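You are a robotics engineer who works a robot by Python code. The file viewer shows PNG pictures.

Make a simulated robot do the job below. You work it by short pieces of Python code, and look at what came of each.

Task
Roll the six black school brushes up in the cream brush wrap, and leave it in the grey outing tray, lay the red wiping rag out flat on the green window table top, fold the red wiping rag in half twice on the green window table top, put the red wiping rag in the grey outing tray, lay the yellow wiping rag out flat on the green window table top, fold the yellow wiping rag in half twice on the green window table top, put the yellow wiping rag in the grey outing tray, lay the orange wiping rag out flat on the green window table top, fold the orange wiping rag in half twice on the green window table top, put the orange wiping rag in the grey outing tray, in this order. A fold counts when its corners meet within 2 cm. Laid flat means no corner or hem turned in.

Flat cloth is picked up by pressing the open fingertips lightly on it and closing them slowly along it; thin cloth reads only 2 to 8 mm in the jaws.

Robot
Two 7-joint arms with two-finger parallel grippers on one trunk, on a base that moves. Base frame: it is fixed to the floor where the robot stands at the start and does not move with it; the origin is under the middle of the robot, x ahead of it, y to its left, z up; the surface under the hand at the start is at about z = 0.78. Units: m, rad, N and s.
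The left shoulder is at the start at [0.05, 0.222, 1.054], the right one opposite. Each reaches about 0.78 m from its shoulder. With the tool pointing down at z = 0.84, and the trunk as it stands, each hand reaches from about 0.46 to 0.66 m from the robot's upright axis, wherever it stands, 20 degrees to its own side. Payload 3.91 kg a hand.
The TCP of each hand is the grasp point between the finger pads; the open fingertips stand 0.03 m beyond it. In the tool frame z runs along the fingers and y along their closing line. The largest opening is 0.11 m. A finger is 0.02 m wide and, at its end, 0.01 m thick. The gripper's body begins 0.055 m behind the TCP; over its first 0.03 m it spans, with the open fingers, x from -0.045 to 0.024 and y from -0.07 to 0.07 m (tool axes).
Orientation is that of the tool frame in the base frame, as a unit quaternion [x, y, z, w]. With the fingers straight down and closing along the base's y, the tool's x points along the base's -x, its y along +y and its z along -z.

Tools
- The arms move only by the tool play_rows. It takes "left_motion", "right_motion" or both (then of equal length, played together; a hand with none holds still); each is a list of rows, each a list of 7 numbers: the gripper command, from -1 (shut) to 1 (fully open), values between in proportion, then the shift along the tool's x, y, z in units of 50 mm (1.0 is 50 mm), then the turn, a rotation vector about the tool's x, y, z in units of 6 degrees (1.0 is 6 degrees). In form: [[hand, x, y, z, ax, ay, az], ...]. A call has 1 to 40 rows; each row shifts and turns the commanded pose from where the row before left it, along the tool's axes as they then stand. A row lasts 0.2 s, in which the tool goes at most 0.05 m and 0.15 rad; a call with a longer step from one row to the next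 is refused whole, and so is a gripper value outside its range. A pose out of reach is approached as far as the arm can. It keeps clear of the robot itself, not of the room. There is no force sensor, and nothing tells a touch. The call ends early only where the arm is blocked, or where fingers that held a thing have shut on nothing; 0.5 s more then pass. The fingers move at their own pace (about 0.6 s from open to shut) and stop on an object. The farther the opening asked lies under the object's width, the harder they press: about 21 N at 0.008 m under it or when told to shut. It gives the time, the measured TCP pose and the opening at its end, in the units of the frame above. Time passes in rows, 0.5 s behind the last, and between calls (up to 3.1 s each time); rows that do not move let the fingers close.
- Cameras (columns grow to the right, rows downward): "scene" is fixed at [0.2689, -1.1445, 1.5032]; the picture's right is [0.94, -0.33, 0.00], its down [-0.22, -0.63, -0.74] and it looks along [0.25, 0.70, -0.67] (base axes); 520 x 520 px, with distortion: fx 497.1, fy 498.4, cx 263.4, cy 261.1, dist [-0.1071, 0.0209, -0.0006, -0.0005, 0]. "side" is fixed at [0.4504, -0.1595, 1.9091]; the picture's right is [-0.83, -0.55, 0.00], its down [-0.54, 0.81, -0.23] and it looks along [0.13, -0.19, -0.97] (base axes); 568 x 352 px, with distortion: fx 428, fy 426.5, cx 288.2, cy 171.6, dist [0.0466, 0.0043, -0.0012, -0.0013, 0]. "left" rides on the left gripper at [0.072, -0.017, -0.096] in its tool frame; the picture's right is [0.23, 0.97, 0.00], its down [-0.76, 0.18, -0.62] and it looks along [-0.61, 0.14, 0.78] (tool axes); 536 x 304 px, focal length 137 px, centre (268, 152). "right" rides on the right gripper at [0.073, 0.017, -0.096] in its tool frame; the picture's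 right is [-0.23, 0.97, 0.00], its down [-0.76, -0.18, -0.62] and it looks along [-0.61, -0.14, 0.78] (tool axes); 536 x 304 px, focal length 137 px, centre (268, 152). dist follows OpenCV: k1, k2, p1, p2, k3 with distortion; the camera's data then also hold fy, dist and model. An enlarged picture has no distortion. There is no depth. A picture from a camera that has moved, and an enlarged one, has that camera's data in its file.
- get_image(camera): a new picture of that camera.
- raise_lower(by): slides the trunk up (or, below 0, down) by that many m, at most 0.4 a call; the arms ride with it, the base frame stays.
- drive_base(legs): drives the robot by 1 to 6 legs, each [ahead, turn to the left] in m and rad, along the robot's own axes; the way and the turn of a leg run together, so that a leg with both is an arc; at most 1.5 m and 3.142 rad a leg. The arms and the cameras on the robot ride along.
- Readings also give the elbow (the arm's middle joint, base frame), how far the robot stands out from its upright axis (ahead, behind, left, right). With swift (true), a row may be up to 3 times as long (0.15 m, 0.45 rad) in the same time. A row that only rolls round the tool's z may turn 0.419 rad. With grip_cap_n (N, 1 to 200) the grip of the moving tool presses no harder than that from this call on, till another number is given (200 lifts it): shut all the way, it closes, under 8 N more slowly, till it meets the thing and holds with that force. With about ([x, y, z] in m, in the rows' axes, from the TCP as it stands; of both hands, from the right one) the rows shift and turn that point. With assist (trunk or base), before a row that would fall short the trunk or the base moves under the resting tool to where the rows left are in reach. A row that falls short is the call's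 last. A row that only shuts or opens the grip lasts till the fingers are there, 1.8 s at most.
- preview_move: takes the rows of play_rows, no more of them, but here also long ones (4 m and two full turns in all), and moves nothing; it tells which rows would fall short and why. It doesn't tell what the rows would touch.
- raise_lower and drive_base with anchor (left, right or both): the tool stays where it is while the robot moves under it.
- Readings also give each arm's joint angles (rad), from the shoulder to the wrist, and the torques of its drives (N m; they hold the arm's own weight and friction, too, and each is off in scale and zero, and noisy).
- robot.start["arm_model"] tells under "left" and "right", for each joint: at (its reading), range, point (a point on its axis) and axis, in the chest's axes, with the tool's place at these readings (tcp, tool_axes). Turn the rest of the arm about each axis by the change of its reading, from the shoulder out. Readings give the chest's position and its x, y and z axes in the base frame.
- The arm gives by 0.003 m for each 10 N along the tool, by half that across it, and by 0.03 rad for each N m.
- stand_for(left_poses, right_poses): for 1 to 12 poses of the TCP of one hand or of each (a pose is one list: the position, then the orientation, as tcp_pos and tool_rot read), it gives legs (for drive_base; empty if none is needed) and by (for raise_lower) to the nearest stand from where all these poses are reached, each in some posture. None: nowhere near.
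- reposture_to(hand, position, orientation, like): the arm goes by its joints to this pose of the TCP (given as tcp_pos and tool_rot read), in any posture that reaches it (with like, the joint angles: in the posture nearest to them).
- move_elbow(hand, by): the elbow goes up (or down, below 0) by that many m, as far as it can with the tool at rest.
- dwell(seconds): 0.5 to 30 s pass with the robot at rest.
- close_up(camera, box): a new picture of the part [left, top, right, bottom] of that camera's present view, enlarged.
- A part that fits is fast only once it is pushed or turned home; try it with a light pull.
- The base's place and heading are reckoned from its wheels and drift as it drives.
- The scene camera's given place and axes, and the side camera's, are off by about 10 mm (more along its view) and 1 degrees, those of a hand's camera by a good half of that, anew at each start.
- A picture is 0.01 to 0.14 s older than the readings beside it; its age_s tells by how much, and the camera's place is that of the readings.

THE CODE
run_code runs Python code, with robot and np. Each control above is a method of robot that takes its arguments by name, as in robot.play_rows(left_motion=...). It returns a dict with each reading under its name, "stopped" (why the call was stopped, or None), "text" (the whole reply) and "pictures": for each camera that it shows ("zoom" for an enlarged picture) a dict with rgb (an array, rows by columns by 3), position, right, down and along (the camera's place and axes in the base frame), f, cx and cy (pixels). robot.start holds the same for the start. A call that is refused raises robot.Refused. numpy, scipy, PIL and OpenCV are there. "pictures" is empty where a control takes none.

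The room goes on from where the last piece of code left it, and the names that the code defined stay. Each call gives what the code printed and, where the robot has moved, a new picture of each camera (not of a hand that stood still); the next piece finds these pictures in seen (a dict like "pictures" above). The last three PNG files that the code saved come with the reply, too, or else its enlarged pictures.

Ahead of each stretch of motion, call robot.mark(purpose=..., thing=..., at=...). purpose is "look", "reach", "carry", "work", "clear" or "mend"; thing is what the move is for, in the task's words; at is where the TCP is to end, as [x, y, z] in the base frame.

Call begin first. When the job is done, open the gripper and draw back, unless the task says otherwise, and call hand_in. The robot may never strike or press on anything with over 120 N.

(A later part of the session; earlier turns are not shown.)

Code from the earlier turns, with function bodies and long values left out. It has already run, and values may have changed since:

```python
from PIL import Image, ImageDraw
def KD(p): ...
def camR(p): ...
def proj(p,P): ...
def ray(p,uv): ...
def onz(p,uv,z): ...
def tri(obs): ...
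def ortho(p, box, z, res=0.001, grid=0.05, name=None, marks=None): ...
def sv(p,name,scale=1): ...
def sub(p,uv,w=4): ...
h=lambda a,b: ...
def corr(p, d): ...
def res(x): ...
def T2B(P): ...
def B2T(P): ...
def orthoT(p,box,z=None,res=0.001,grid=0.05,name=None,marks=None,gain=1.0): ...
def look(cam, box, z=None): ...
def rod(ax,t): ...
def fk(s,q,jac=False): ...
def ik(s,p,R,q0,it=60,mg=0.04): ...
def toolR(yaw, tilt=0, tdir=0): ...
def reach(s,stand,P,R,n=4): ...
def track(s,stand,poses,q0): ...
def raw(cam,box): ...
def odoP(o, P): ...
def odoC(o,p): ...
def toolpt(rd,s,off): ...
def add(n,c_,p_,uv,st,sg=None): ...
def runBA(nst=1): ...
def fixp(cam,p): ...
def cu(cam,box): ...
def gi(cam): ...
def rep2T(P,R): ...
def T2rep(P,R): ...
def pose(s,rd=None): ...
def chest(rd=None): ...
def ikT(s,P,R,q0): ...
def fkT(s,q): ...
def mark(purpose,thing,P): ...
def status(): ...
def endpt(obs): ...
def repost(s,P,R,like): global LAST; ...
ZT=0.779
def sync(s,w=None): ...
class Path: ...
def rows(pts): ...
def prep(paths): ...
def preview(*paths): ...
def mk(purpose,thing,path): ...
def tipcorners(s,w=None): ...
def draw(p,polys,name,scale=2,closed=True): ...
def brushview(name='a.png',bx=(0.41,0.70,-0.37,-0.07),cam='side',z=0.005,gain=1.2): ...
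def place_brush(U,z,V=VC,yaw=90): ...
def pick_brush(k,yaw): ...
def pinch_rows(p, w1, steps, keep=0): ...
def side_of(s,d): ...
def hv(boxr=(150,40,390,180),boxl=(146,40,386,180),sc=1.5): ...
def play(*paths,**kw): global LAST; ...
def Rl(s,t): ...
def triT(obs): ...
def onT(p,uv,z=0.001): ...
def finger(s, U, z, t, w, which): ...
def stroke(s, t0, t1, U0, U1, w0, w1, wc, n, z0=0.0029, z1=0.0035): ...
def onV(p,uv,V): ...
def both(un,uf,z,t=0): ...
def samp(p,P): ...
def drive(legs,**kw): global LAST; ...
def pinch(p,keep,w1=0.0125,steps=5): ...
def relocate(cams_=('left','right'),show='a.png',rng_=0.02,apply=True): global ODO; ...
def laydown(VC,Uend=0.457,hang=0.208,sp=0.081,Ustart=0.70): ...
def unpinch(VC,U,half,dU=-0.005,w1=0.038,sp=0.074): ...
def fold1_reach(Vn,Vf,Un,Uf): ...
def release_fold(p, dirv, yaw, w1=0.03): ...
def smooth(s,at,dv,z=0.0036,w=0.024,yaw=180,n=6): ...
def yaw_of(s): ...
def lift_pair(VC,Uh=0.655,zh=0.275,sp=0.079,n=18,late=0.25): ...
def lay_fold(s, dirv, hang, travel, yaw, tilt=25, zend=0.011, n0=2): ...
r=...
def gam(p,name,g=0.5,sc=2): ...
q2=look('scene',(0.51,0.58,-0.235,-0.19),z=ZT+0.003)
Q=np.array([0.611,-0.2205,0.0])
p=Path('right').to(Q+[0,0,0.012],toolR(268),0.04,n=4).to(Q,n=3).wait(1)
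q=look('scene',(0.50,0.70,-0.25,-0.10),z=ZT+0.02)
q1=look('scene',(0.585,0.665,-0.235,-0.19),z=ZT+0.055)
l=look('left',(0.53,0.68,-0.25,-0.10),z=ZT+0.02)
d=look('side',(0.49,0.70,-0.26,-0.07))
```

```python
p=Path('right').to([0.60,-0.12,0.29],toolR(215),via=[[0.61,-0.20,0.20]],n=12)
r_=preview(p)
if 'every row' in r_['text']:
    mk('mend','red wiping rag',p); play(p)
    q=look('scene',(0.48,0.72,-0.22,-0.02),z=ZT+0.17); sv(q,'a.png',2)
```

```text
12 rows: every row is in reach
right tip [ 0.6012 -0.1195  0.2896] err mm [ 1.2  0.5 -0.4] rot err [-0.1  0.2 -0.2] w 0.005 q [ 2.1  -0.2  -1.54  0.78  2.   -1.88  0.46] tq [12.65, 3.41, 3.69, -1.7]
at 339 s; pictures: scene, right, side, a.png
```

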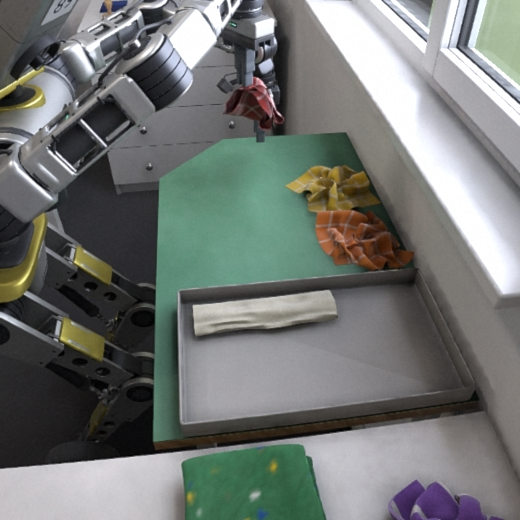

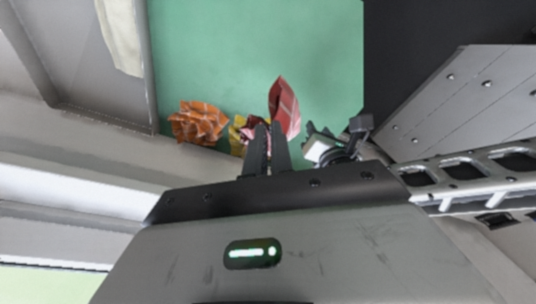

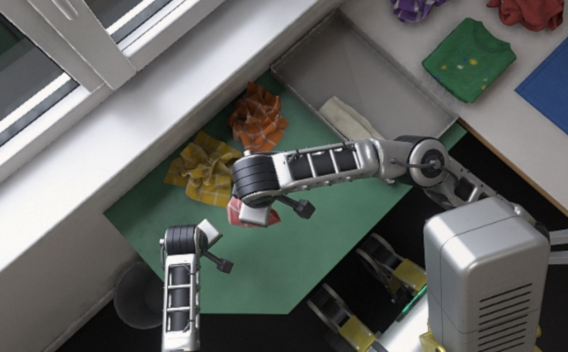

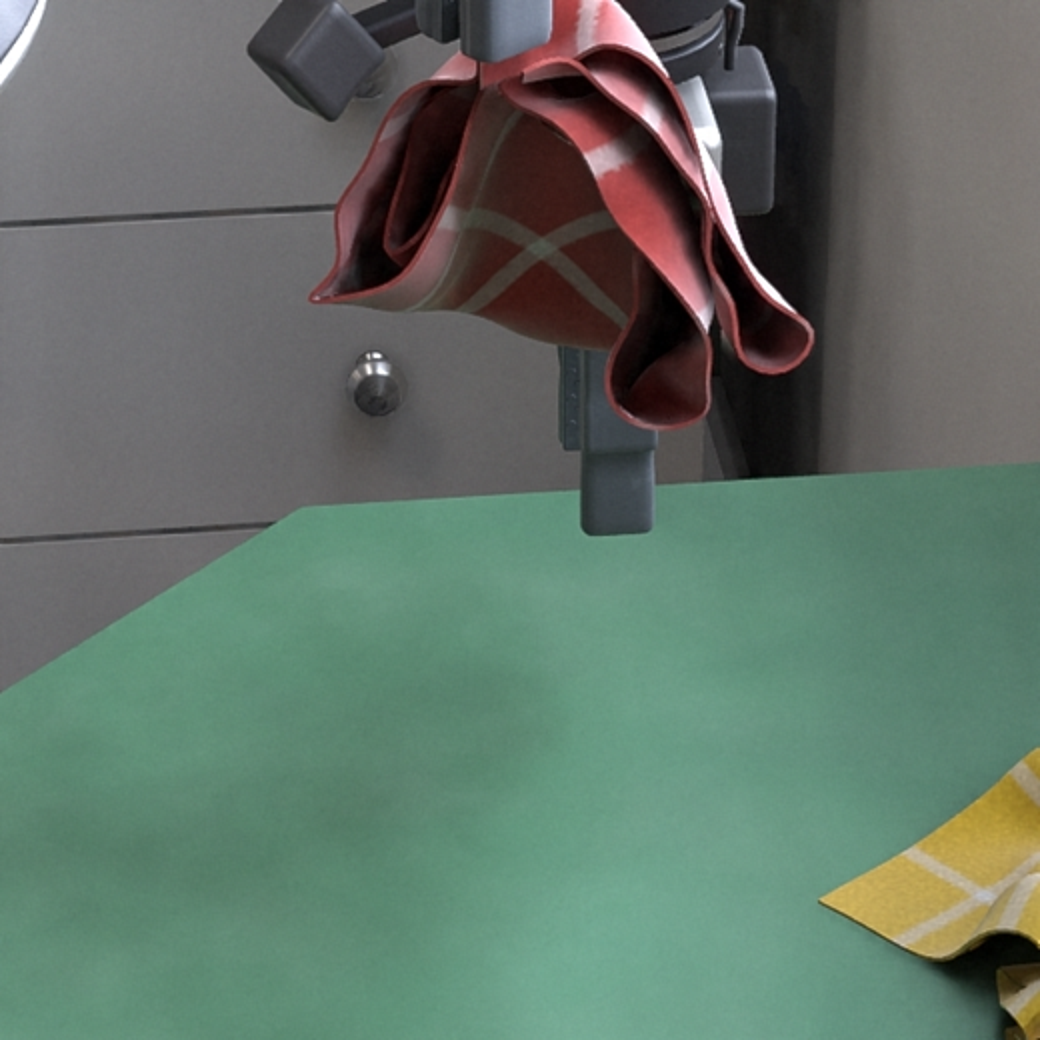

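```python
q1=look('scene',(0.565,0.645,-0.15,-0.09),z=ZT+0.285); gam(q1,'a.png',0.6)
r1=look('right',(0.575,0.635,-0.15,-0.09),z=ZT+0.285); gam(r1,'b.png',0.6)
sv(gi('left'),'c.png',2)
```

```text
at 340 s; pictures: a.png, b.png, c.png
```

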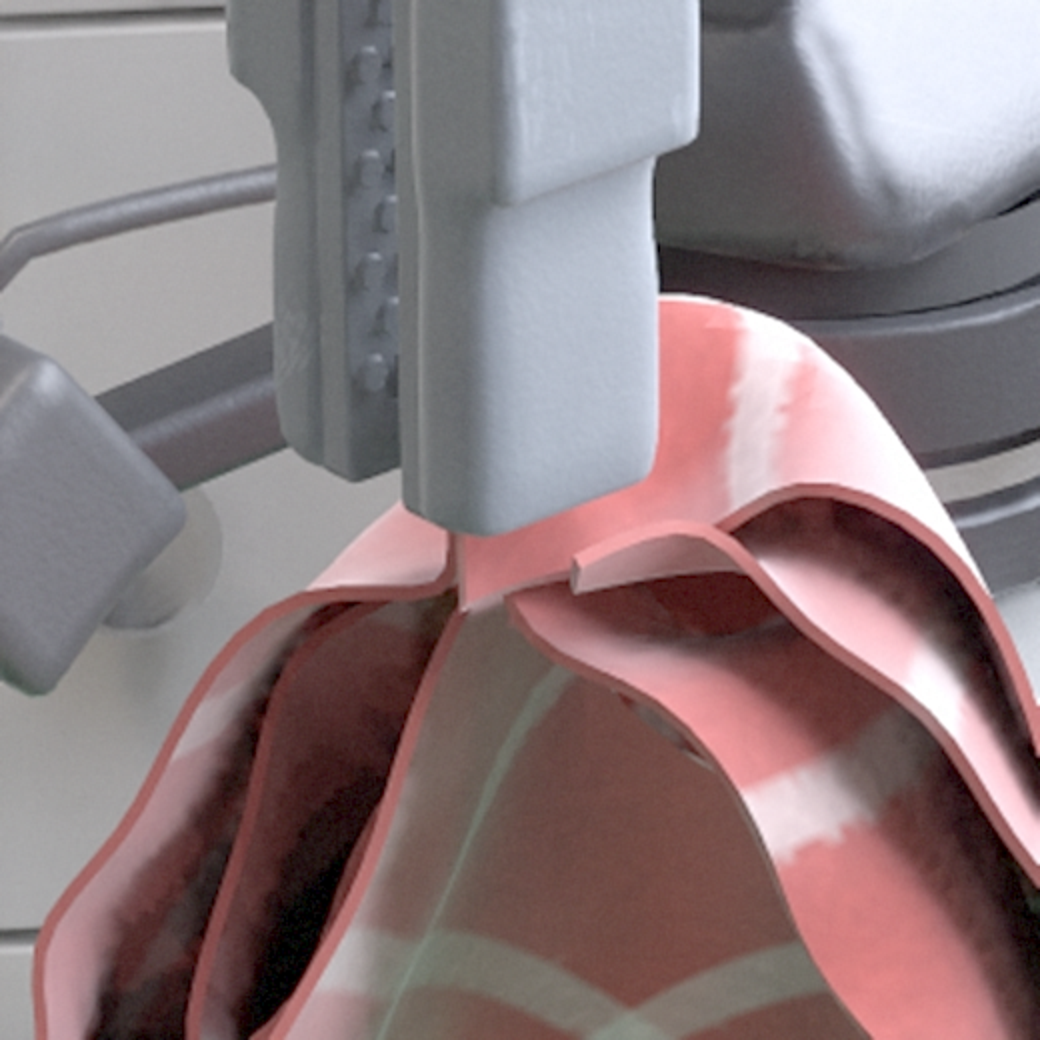

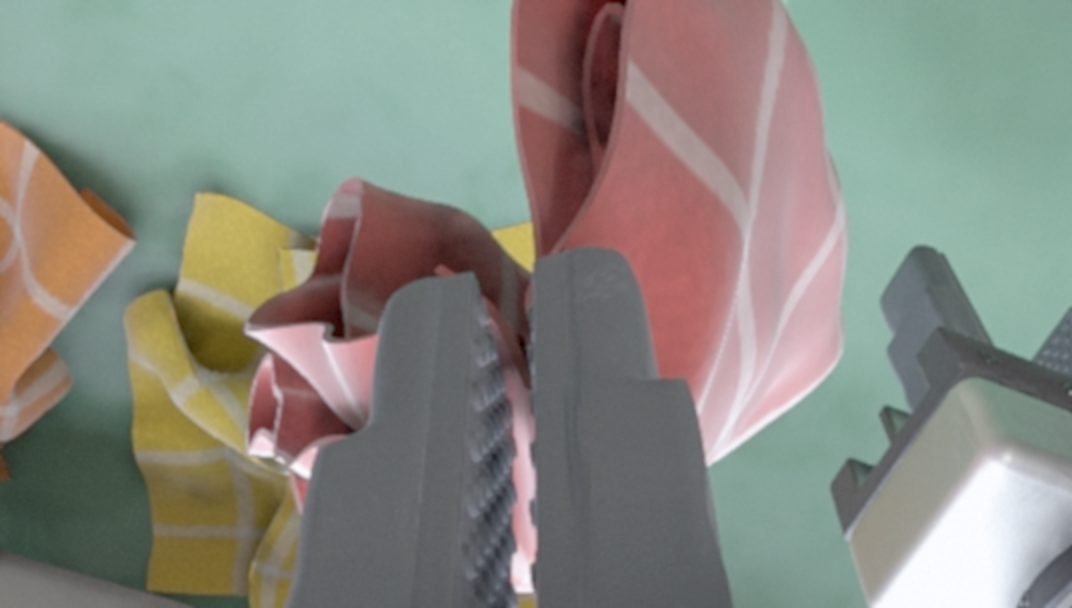

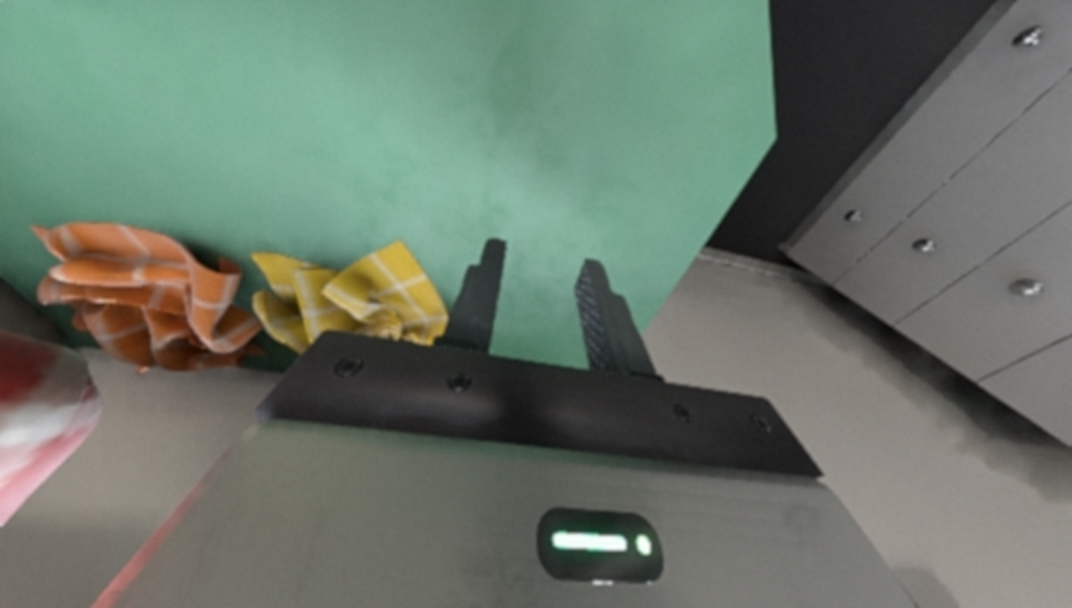

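```python
p=Path('right').to([0.555,-0.15,0.125],toolR(268),via=[[0.575,-0.13,0.22]],n=9,ease=False)
p.to([0.615,-0.215,0.012],toolR(268),via=[[0.57,-0.17,0.085],[0.605,-0.205,0.04]],n=10,ease=False)
r_=preview(p)
if 'every row' in r_['text']:
    mk('mend','red wiping rag',p); play(p)
    q=look('scene',(0.50,0.68,-0.25,-0.10),z=ZT+0.01); gam(q,'a.png',0.7)
    sv(gi('right'),'b.png',2)
    d=look('side',(0.49,0.70,-0.26,-0.07)); orthoT(d,(0.49,0.70,-0.26,-0.07),z=ZT+0.005,res=0.00025,grid=0.02,name='c.png')
```

```text
19 rows: every row is in reach
right tip [ 0.6156 -0.2148  0.0115] err mm [ 0.6  0.2 -0.5] rot err [-0.   0.2 -0.2] w 0.0047 q [ 1.61  0.23 -1.76  1.45  1.64 -1.4  -0.31] tq [14.3, 0.83, 6.14, 0.53]
at 344 s; pictures: scene, right, side, a.png, b.png, c.png
```

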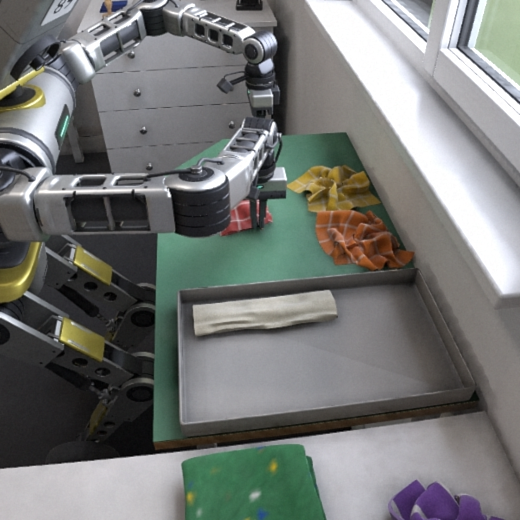

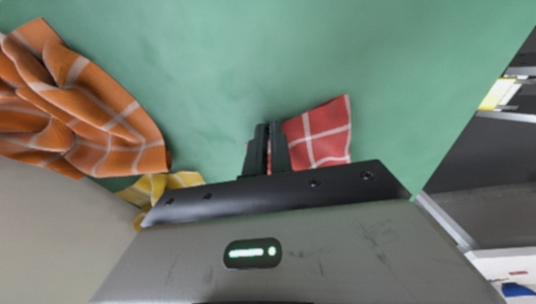

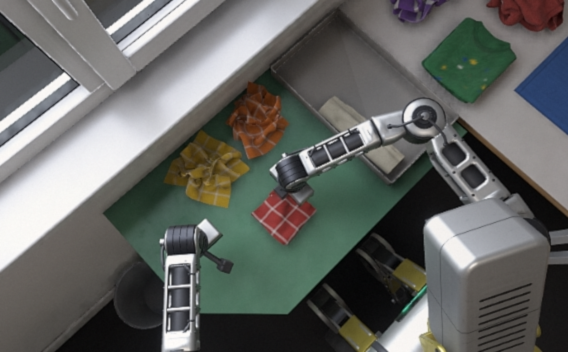

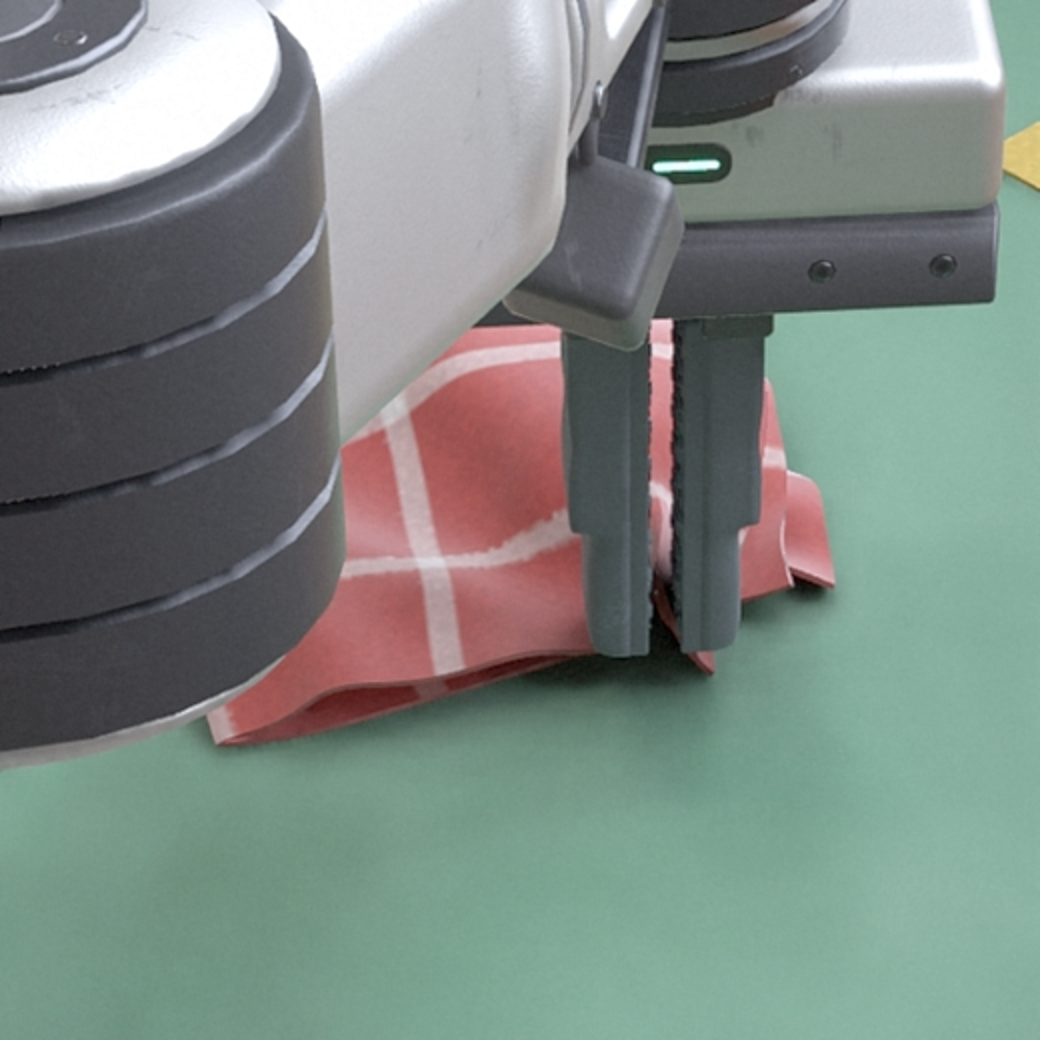

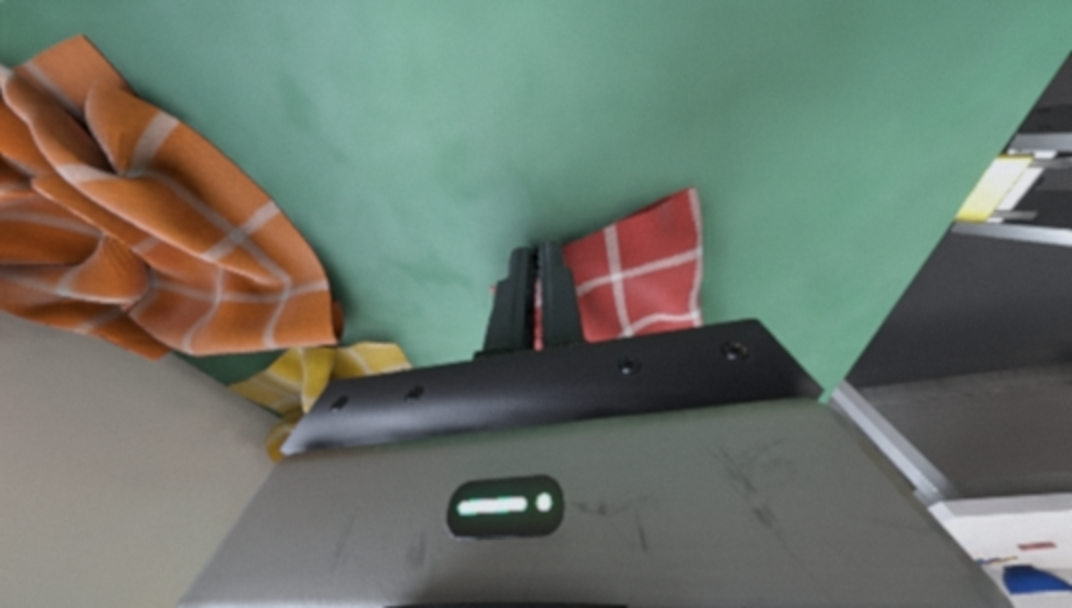

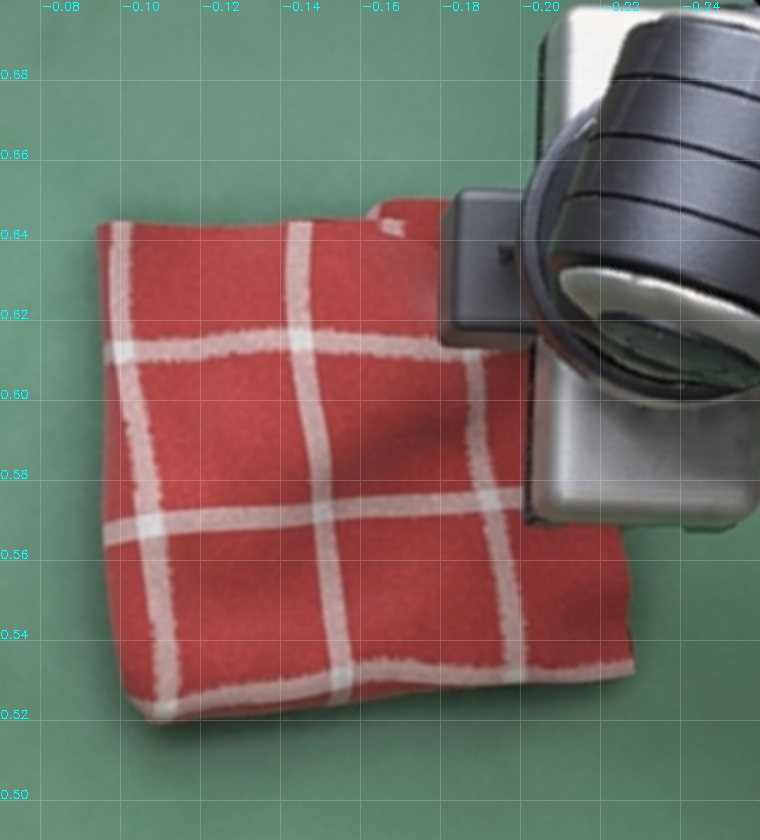

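```python
p=Path('right').add([0.615,-0.215,0.009],toolR(268),0).grip(0.015)
p.to([0.615,-0.2235,0.009],n=2).to([0.615,-0.2235,0.001],n=2).grip(0).wait(1).to([0.615,-0.22,0.06],n=5)
mk('mend','red wiping rag',p); play(p)
q=look('scene',(0.52,0.68,-0.25,-0.12),z=ZT+0.02); gam(q,'a.png',0.7)
sv(gi('right'),'b.png',2)
```

```text
right tip [ 0.6162 -0.2199  0.0593] err mm [ 1.2  0.1 -0.7] rot err [ 0.2 -0.1 -0.2] w 0.0034 q [ 1.69  0.26 -1.71  1.48  1.7  -1.47 -0.32] tq [13.9, 0.04, 6.2, -0.45]
at 348 s; pictures: scene, right, side, a.png, b.png
```

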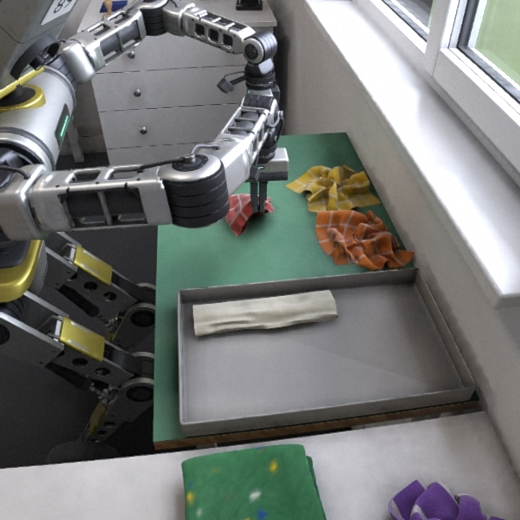

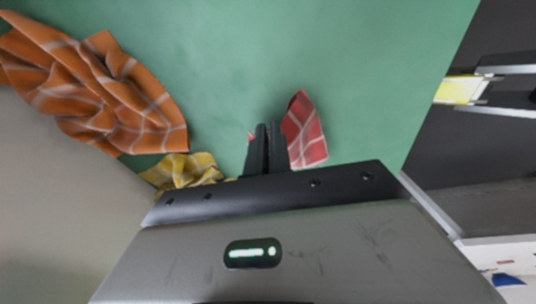

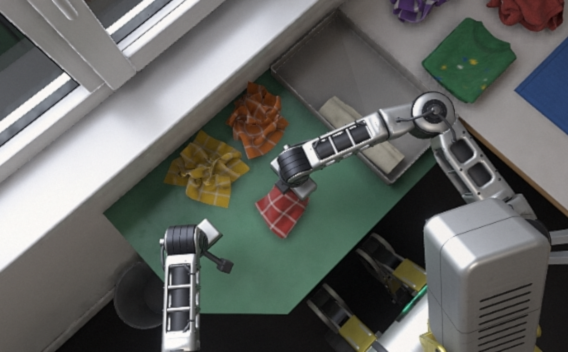

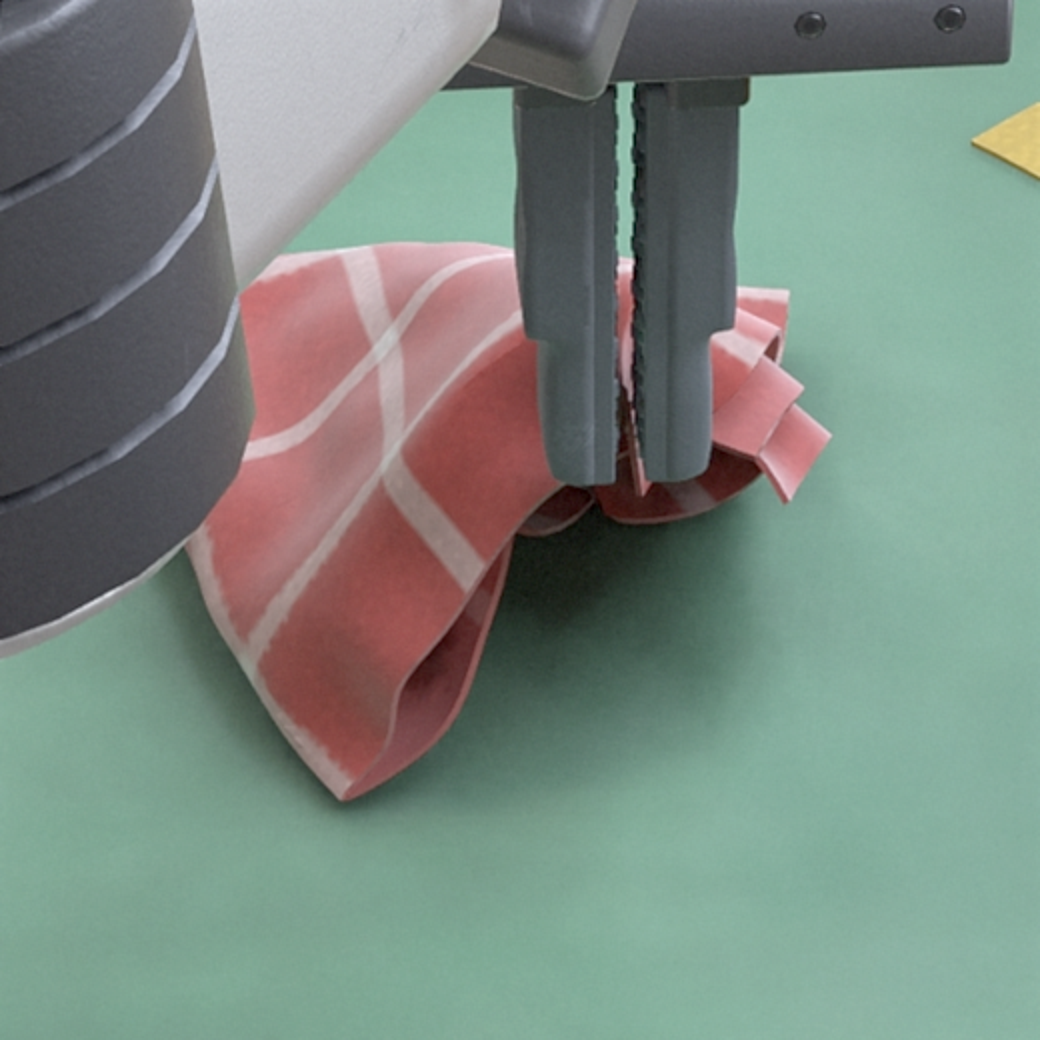

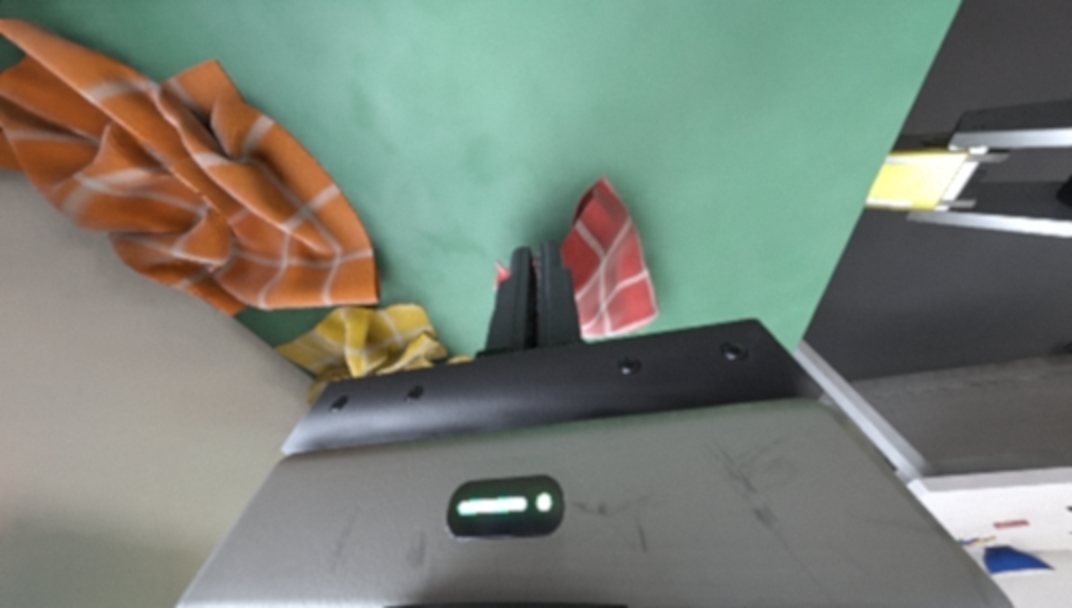

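```python
q1=look('scene',(0.59,0.655,-0.235,-0.195),z=ZT+0.06); gam(q1,'a.png',0.5)
r1=look('right',(0.595,0.64,-0.235,-0.20),z=ZT+0.062); gam(r1,'b.png',0.5)
```

```text
at 348 s; pictures: a.png, b.png
```

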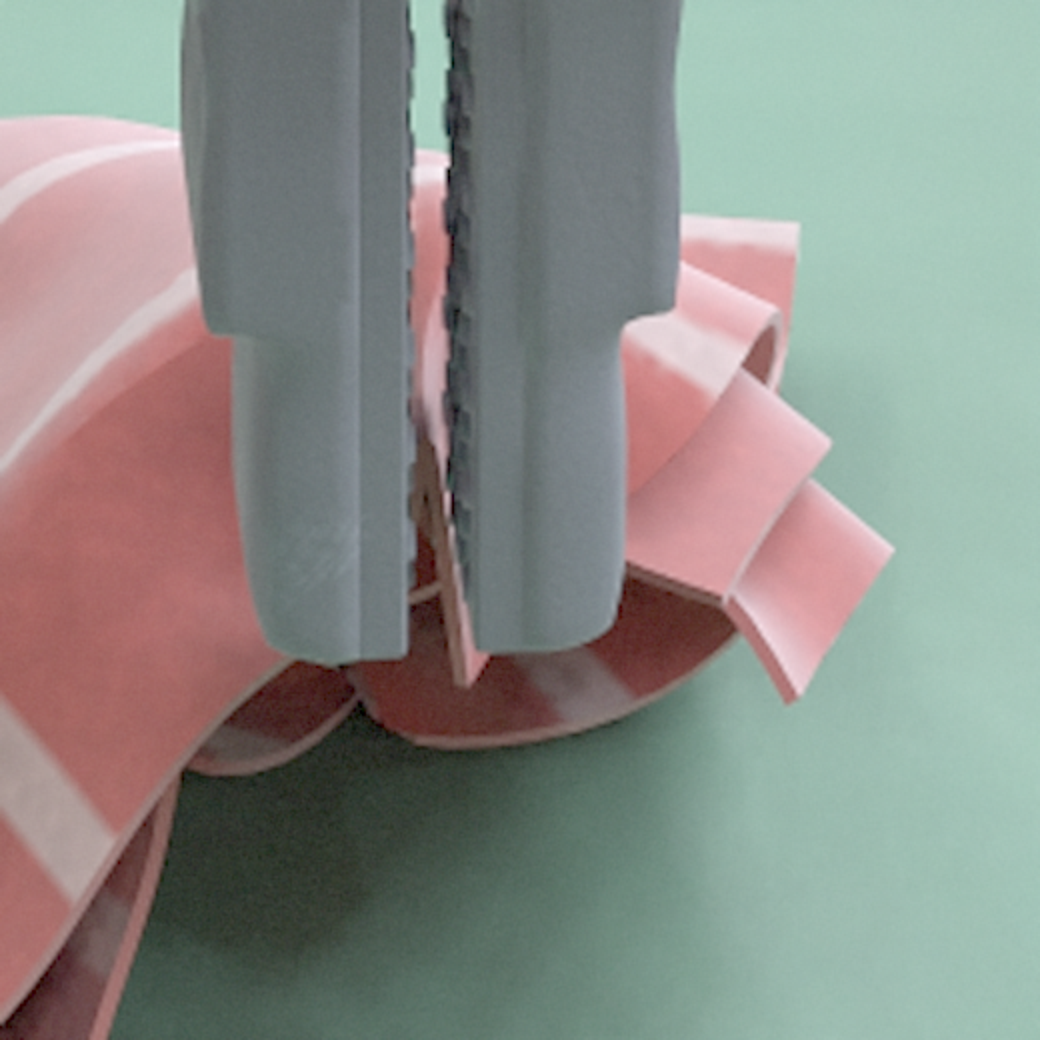

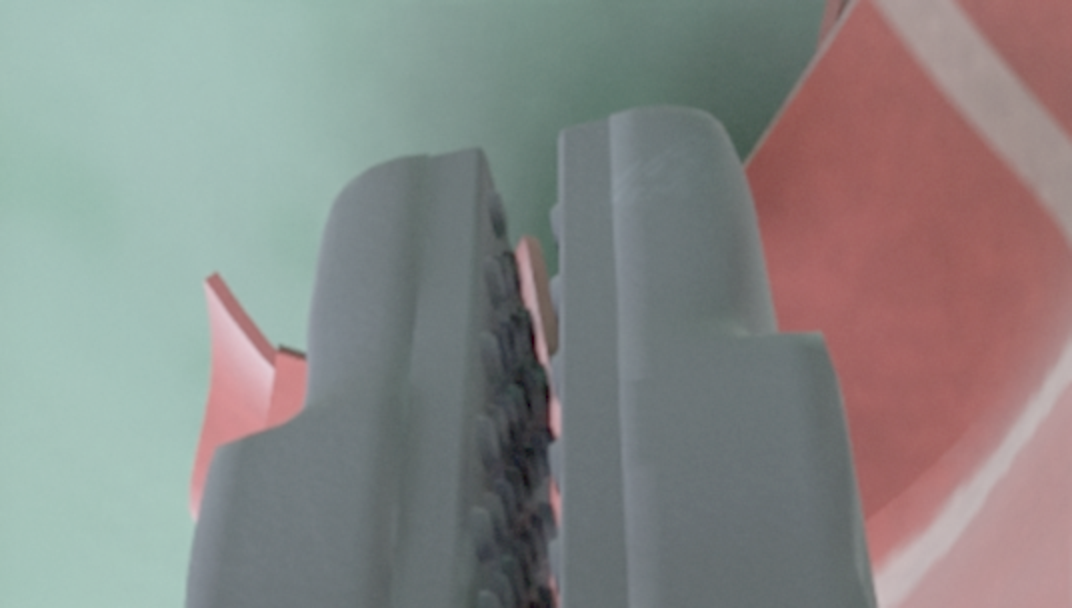

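```python
Rr=Path('right').to([0.612,-0.228,0.008],n=5).grip(0.022).to([0.53,-0.35,0.07],toolR(215),0.04,via=[[0.61,-0.235,0.06]],n=9)
L=Path('left').wait(9).to([0.645,-0.17,0.06],toolR(180),0.04,n=9)
r_=preview(L,Rr)
print(min(np.linalg.norm((L.pts[min(i,len(L.pts)-1)][0]-Rr.pts[min(i,len(Rr.pts)-1)][0])[:2]) for i in range(20)))
if 'every row' in r_['text']:
    mk('mend','red wiping rag',L); play(L,Rr)
    q=look('scene',(0.52,0.68,-0.25,-0.12),z=ZT+0.01); gam(q,'a.png',0.7)
    l=look('left',(0.58,0.68,-0.25,-0.15),z=ZT+0.005); gam(l,'b.png',0.7)
    r=look('right',(0.52,0.68,-0.25,-0.12),z=ZT+0.005); gam(r,'c.png',0.7)
```

```text
18 rows: every row is in reach
0.21360009363293825
left tip [ 0.6457 -0.169   0.0605] err mm [0.7 1.  0.5] rot err [ 0.  -0.   0.1] w 0.0397 q [ 1.78  0.24 -1.84  1.35  1.82 -1.4   1.06] tq [13.15, 0.44, 5.38, -1.37]
right tip [ 0.5302 -0.3497  0.07  ] err mm [0.2 0.3 0. ] rot err [-0.1 -0.2 -0.6] w 0.0384 q [ 1.8   0.77 -1.77  2.07  1.7  -1.46  0.68] tq [11.06, -0.57, 5.93, -0.34]
at 357 s; pictures: scene, right, left, side, a.png, b.png, c.png
```

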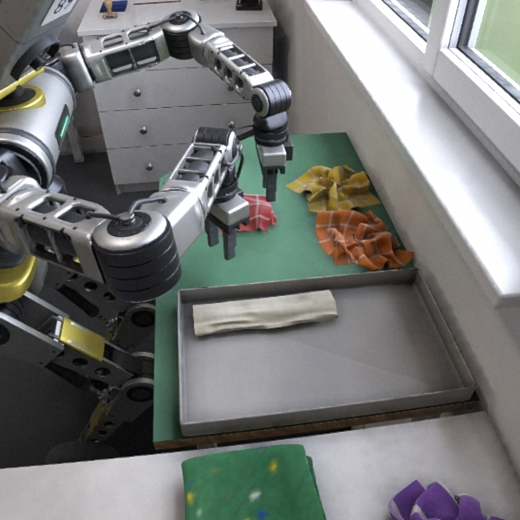

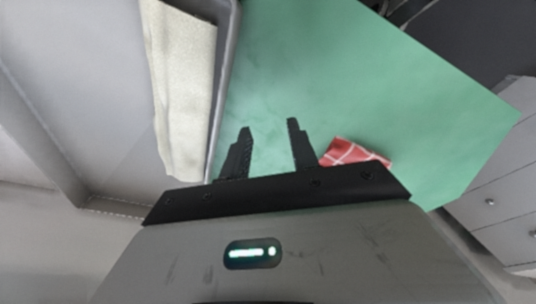

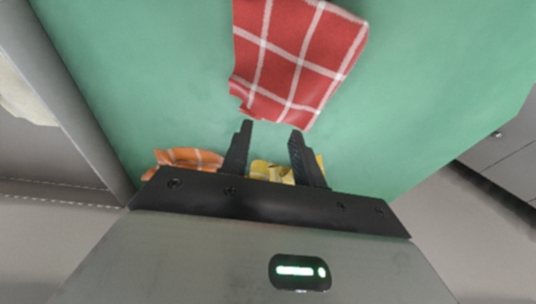

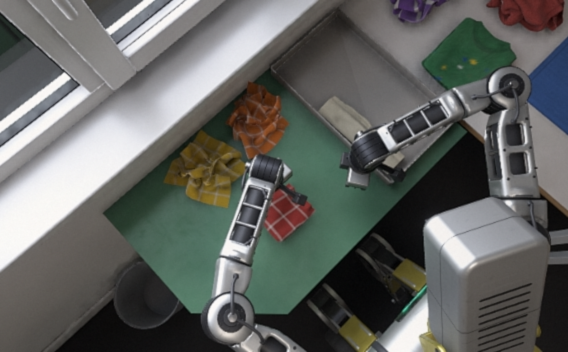

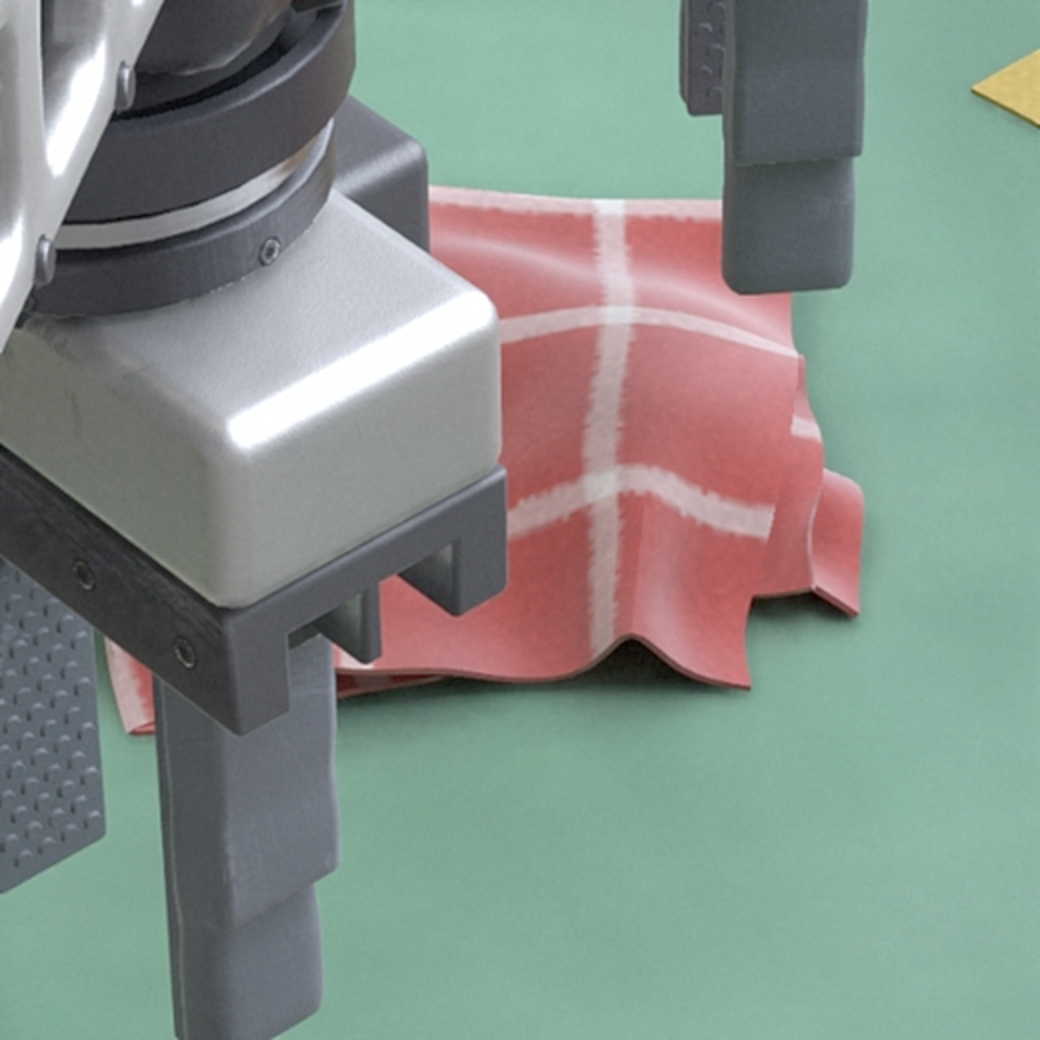

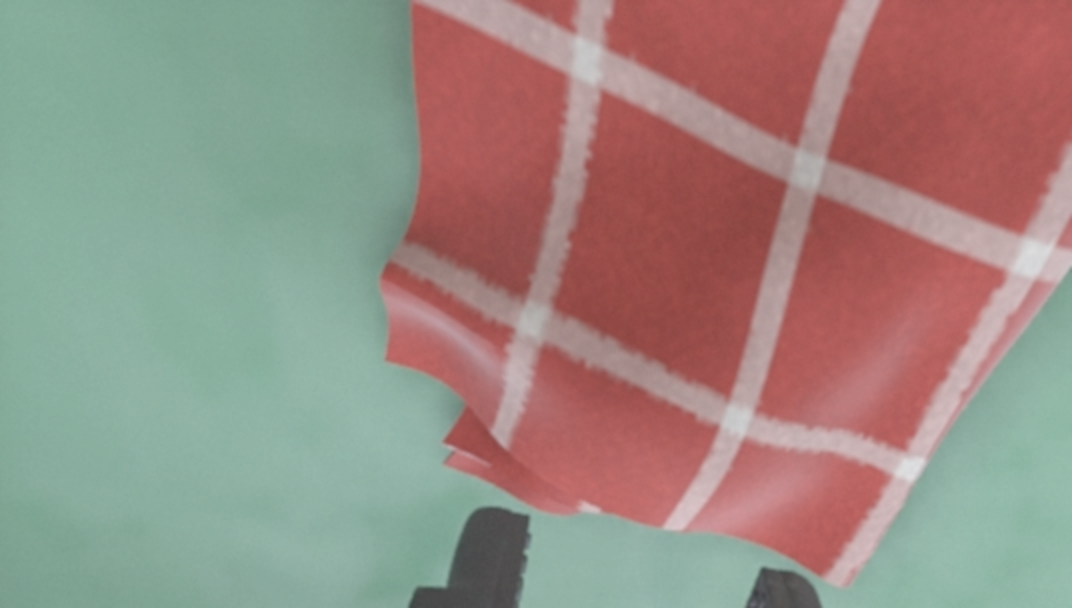

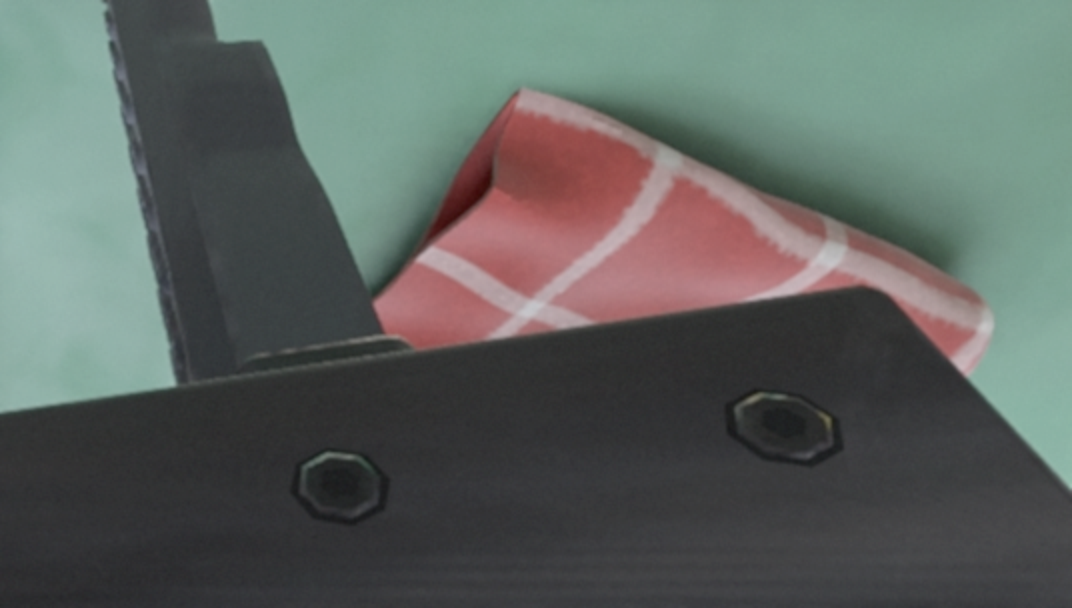

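```python
print('Bn',triT([(q,h(859,614)),(l,h(444,462))]),'Bf',triT([(q,h(812,588)),(l,h(443,441))]),'Tf',triT([(q,h(750,688)),(l,h(386,360))]))
for uv in ((863,500),(850,478),(825,468),(820,437),(800,358)):
    print(uv,[onT(q,h(*uv),z).round(4) for z in (0.003,0.012)])
d=look('side',(0.58,0.70,-0.26,-0.12)); orthoT(d,(0.58,0.70,-0.26,-0.12),z=ZT+0.005,res=0.00015,grid=0.01,name='c.png')
q1=look('scene',(0.62,0.675,-0.235,-0.16),z=ZT+0.005); gam(q1,'a.png',0.6)
l1=look('left',(0.63,0.68,-0.235,-0.16),z=ZT+0.005); gam(l1,'b.png',0.6)
```

```text
Bn (array([ 0.6564, -0.2111,  0.0019]), array([0.0005, 0.0005])) Bf (array([ 0.6484, -0.2111,  0.0084]), array([0.0003, 0.0003])) Tf (array([ 0.6362, -0.2263,  0.0008]), array([0.0002, 0.0002]))
(863, 500) [array([ 0.6618, -0.1822,  0.003 ]), array([ 0.6599, -0.1933,  0.012 ])]
(850, 478) [array([ 0.6604, -0.176 ,  0.003 ]), array([ 0.6586, -0.1872,  0.012 ])]
(825, 468) [array([ 0.6566, -0.1728,  0.003 ]), array([ 0.6548, -0.184 ,  0.012 ])]
(820, 437) [array([ 0.657 , -0.1642,  0.003 ]), array([ 0.6551, -0.1756,  0.012 ])]
(800, 358) [array([ 0.6567, -0.1418,  0.003 ]), array([ 0.6549, -0.1535,  0.012 ])]
at 357 s; pictures: c.png, a.png, b.png
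```

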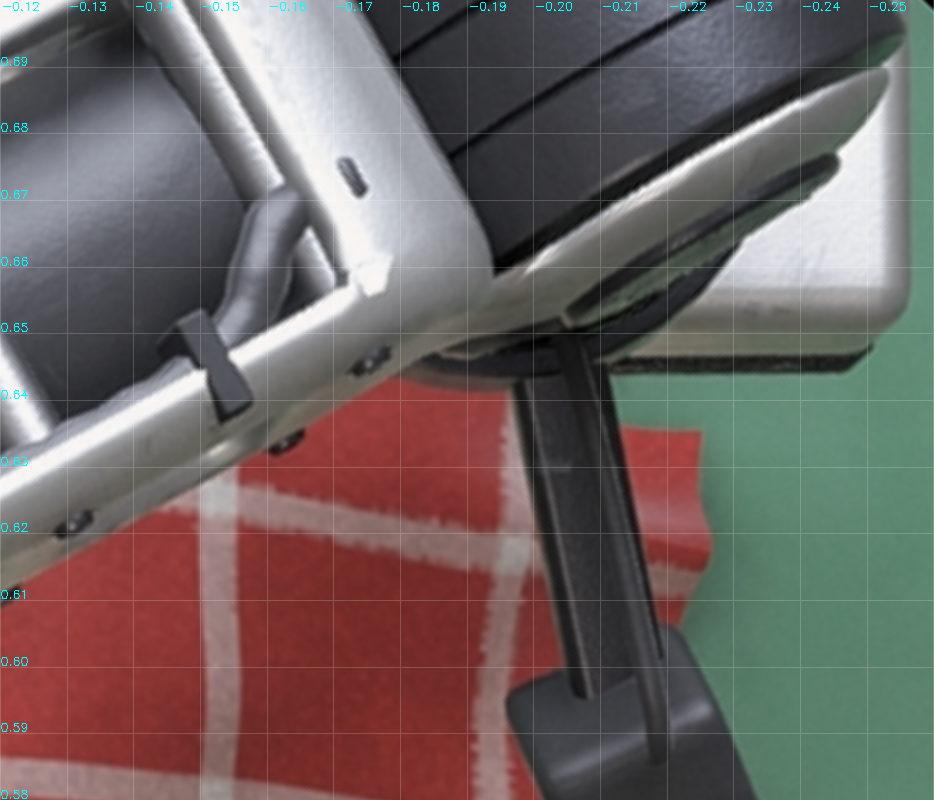

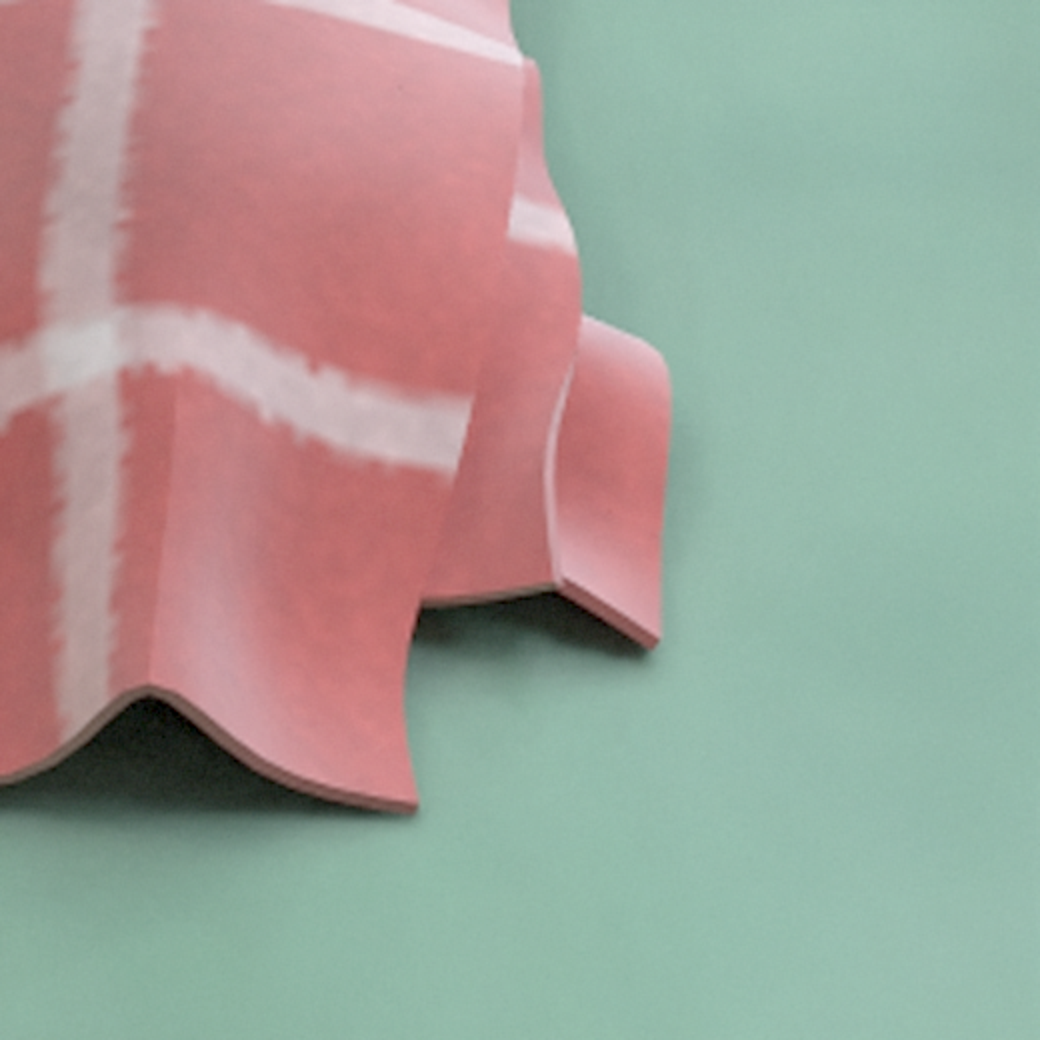

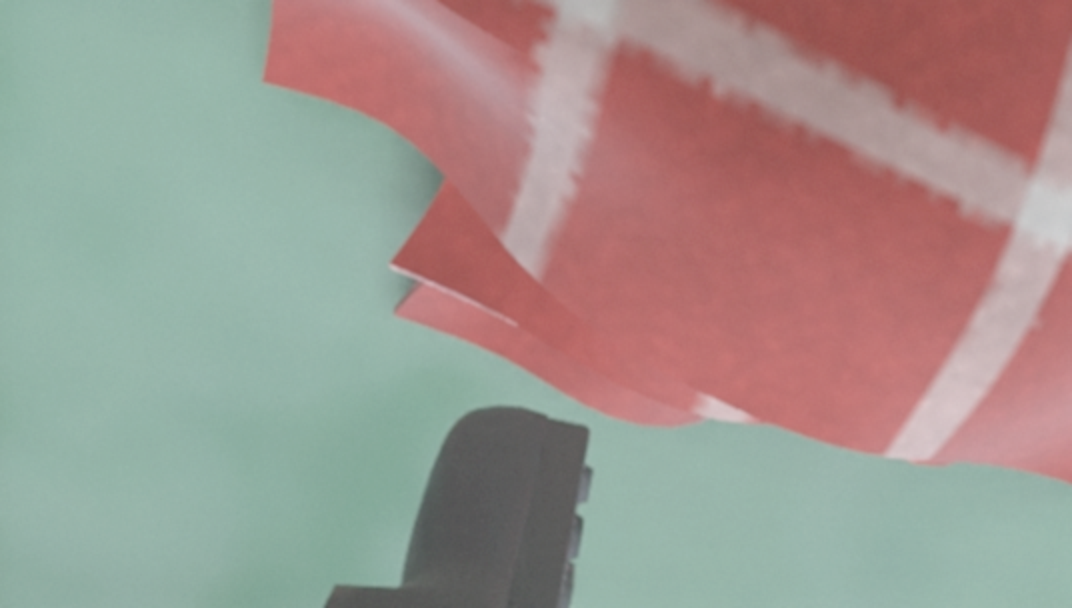

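```python
L=Path('left').to([0.53,0.07,0.09],toolR(180),0.04,via=[[0.62,-0.05,0.10]],n=9)
Q=np.array([0.616,-0.2295,0.0008])
Rr=Path('right').wait(3).to(Q+[0,0,0.02],toolR(266),0.03,via=[[0.60,-0.27,0.06]],n=9).to(Q,n=3)
pinch(Rr,0,steps=3)
Rr.to([0.616,-0.225,0.07],n=6)
r_=preview(L,Rr)
print(min(np.linalg.norm((L.pts[min(i,len(L.pts)-1)][0]-Rr.pts[min(i,len(Rr.pts)-1)][0])[:2]) for i in range(20)))
if 'every row' in r_['text']:
    mk('mend','red wiping rag',Rr); play(L,Rr)
    q=look('scene',(0.52,0.68,-0.25,-0.12),z=ZT+0.02); gam(q,'a.png',0.7)
```

```text
26 rows: every row is in reach
0.21360009363293825
left tip [0.5306 0.0703 0.0904] err mm [0.6 0.3 0.4] rot err [-0.1 -0.   0.1] w 0.0397 q [ 2.02  1.13 -1.95  2.06  1.74 -1.51  0.88] tq [8.26, -2.35, 5.11, -0.92]
right tip [ 0.6165 -0.2245  0.0699] err mm [ 0.5  0.5 -0.1] rot err [-0.2  0.2 -0.4] w 0.0015 q [ 1.71  0.27 -1.7   1.48  1.71 -1.5  -0.29] tq [14.95, 0.95, 6.34, -0.01]
at 364 s; pictures: scene, right, left, side, a.png
```

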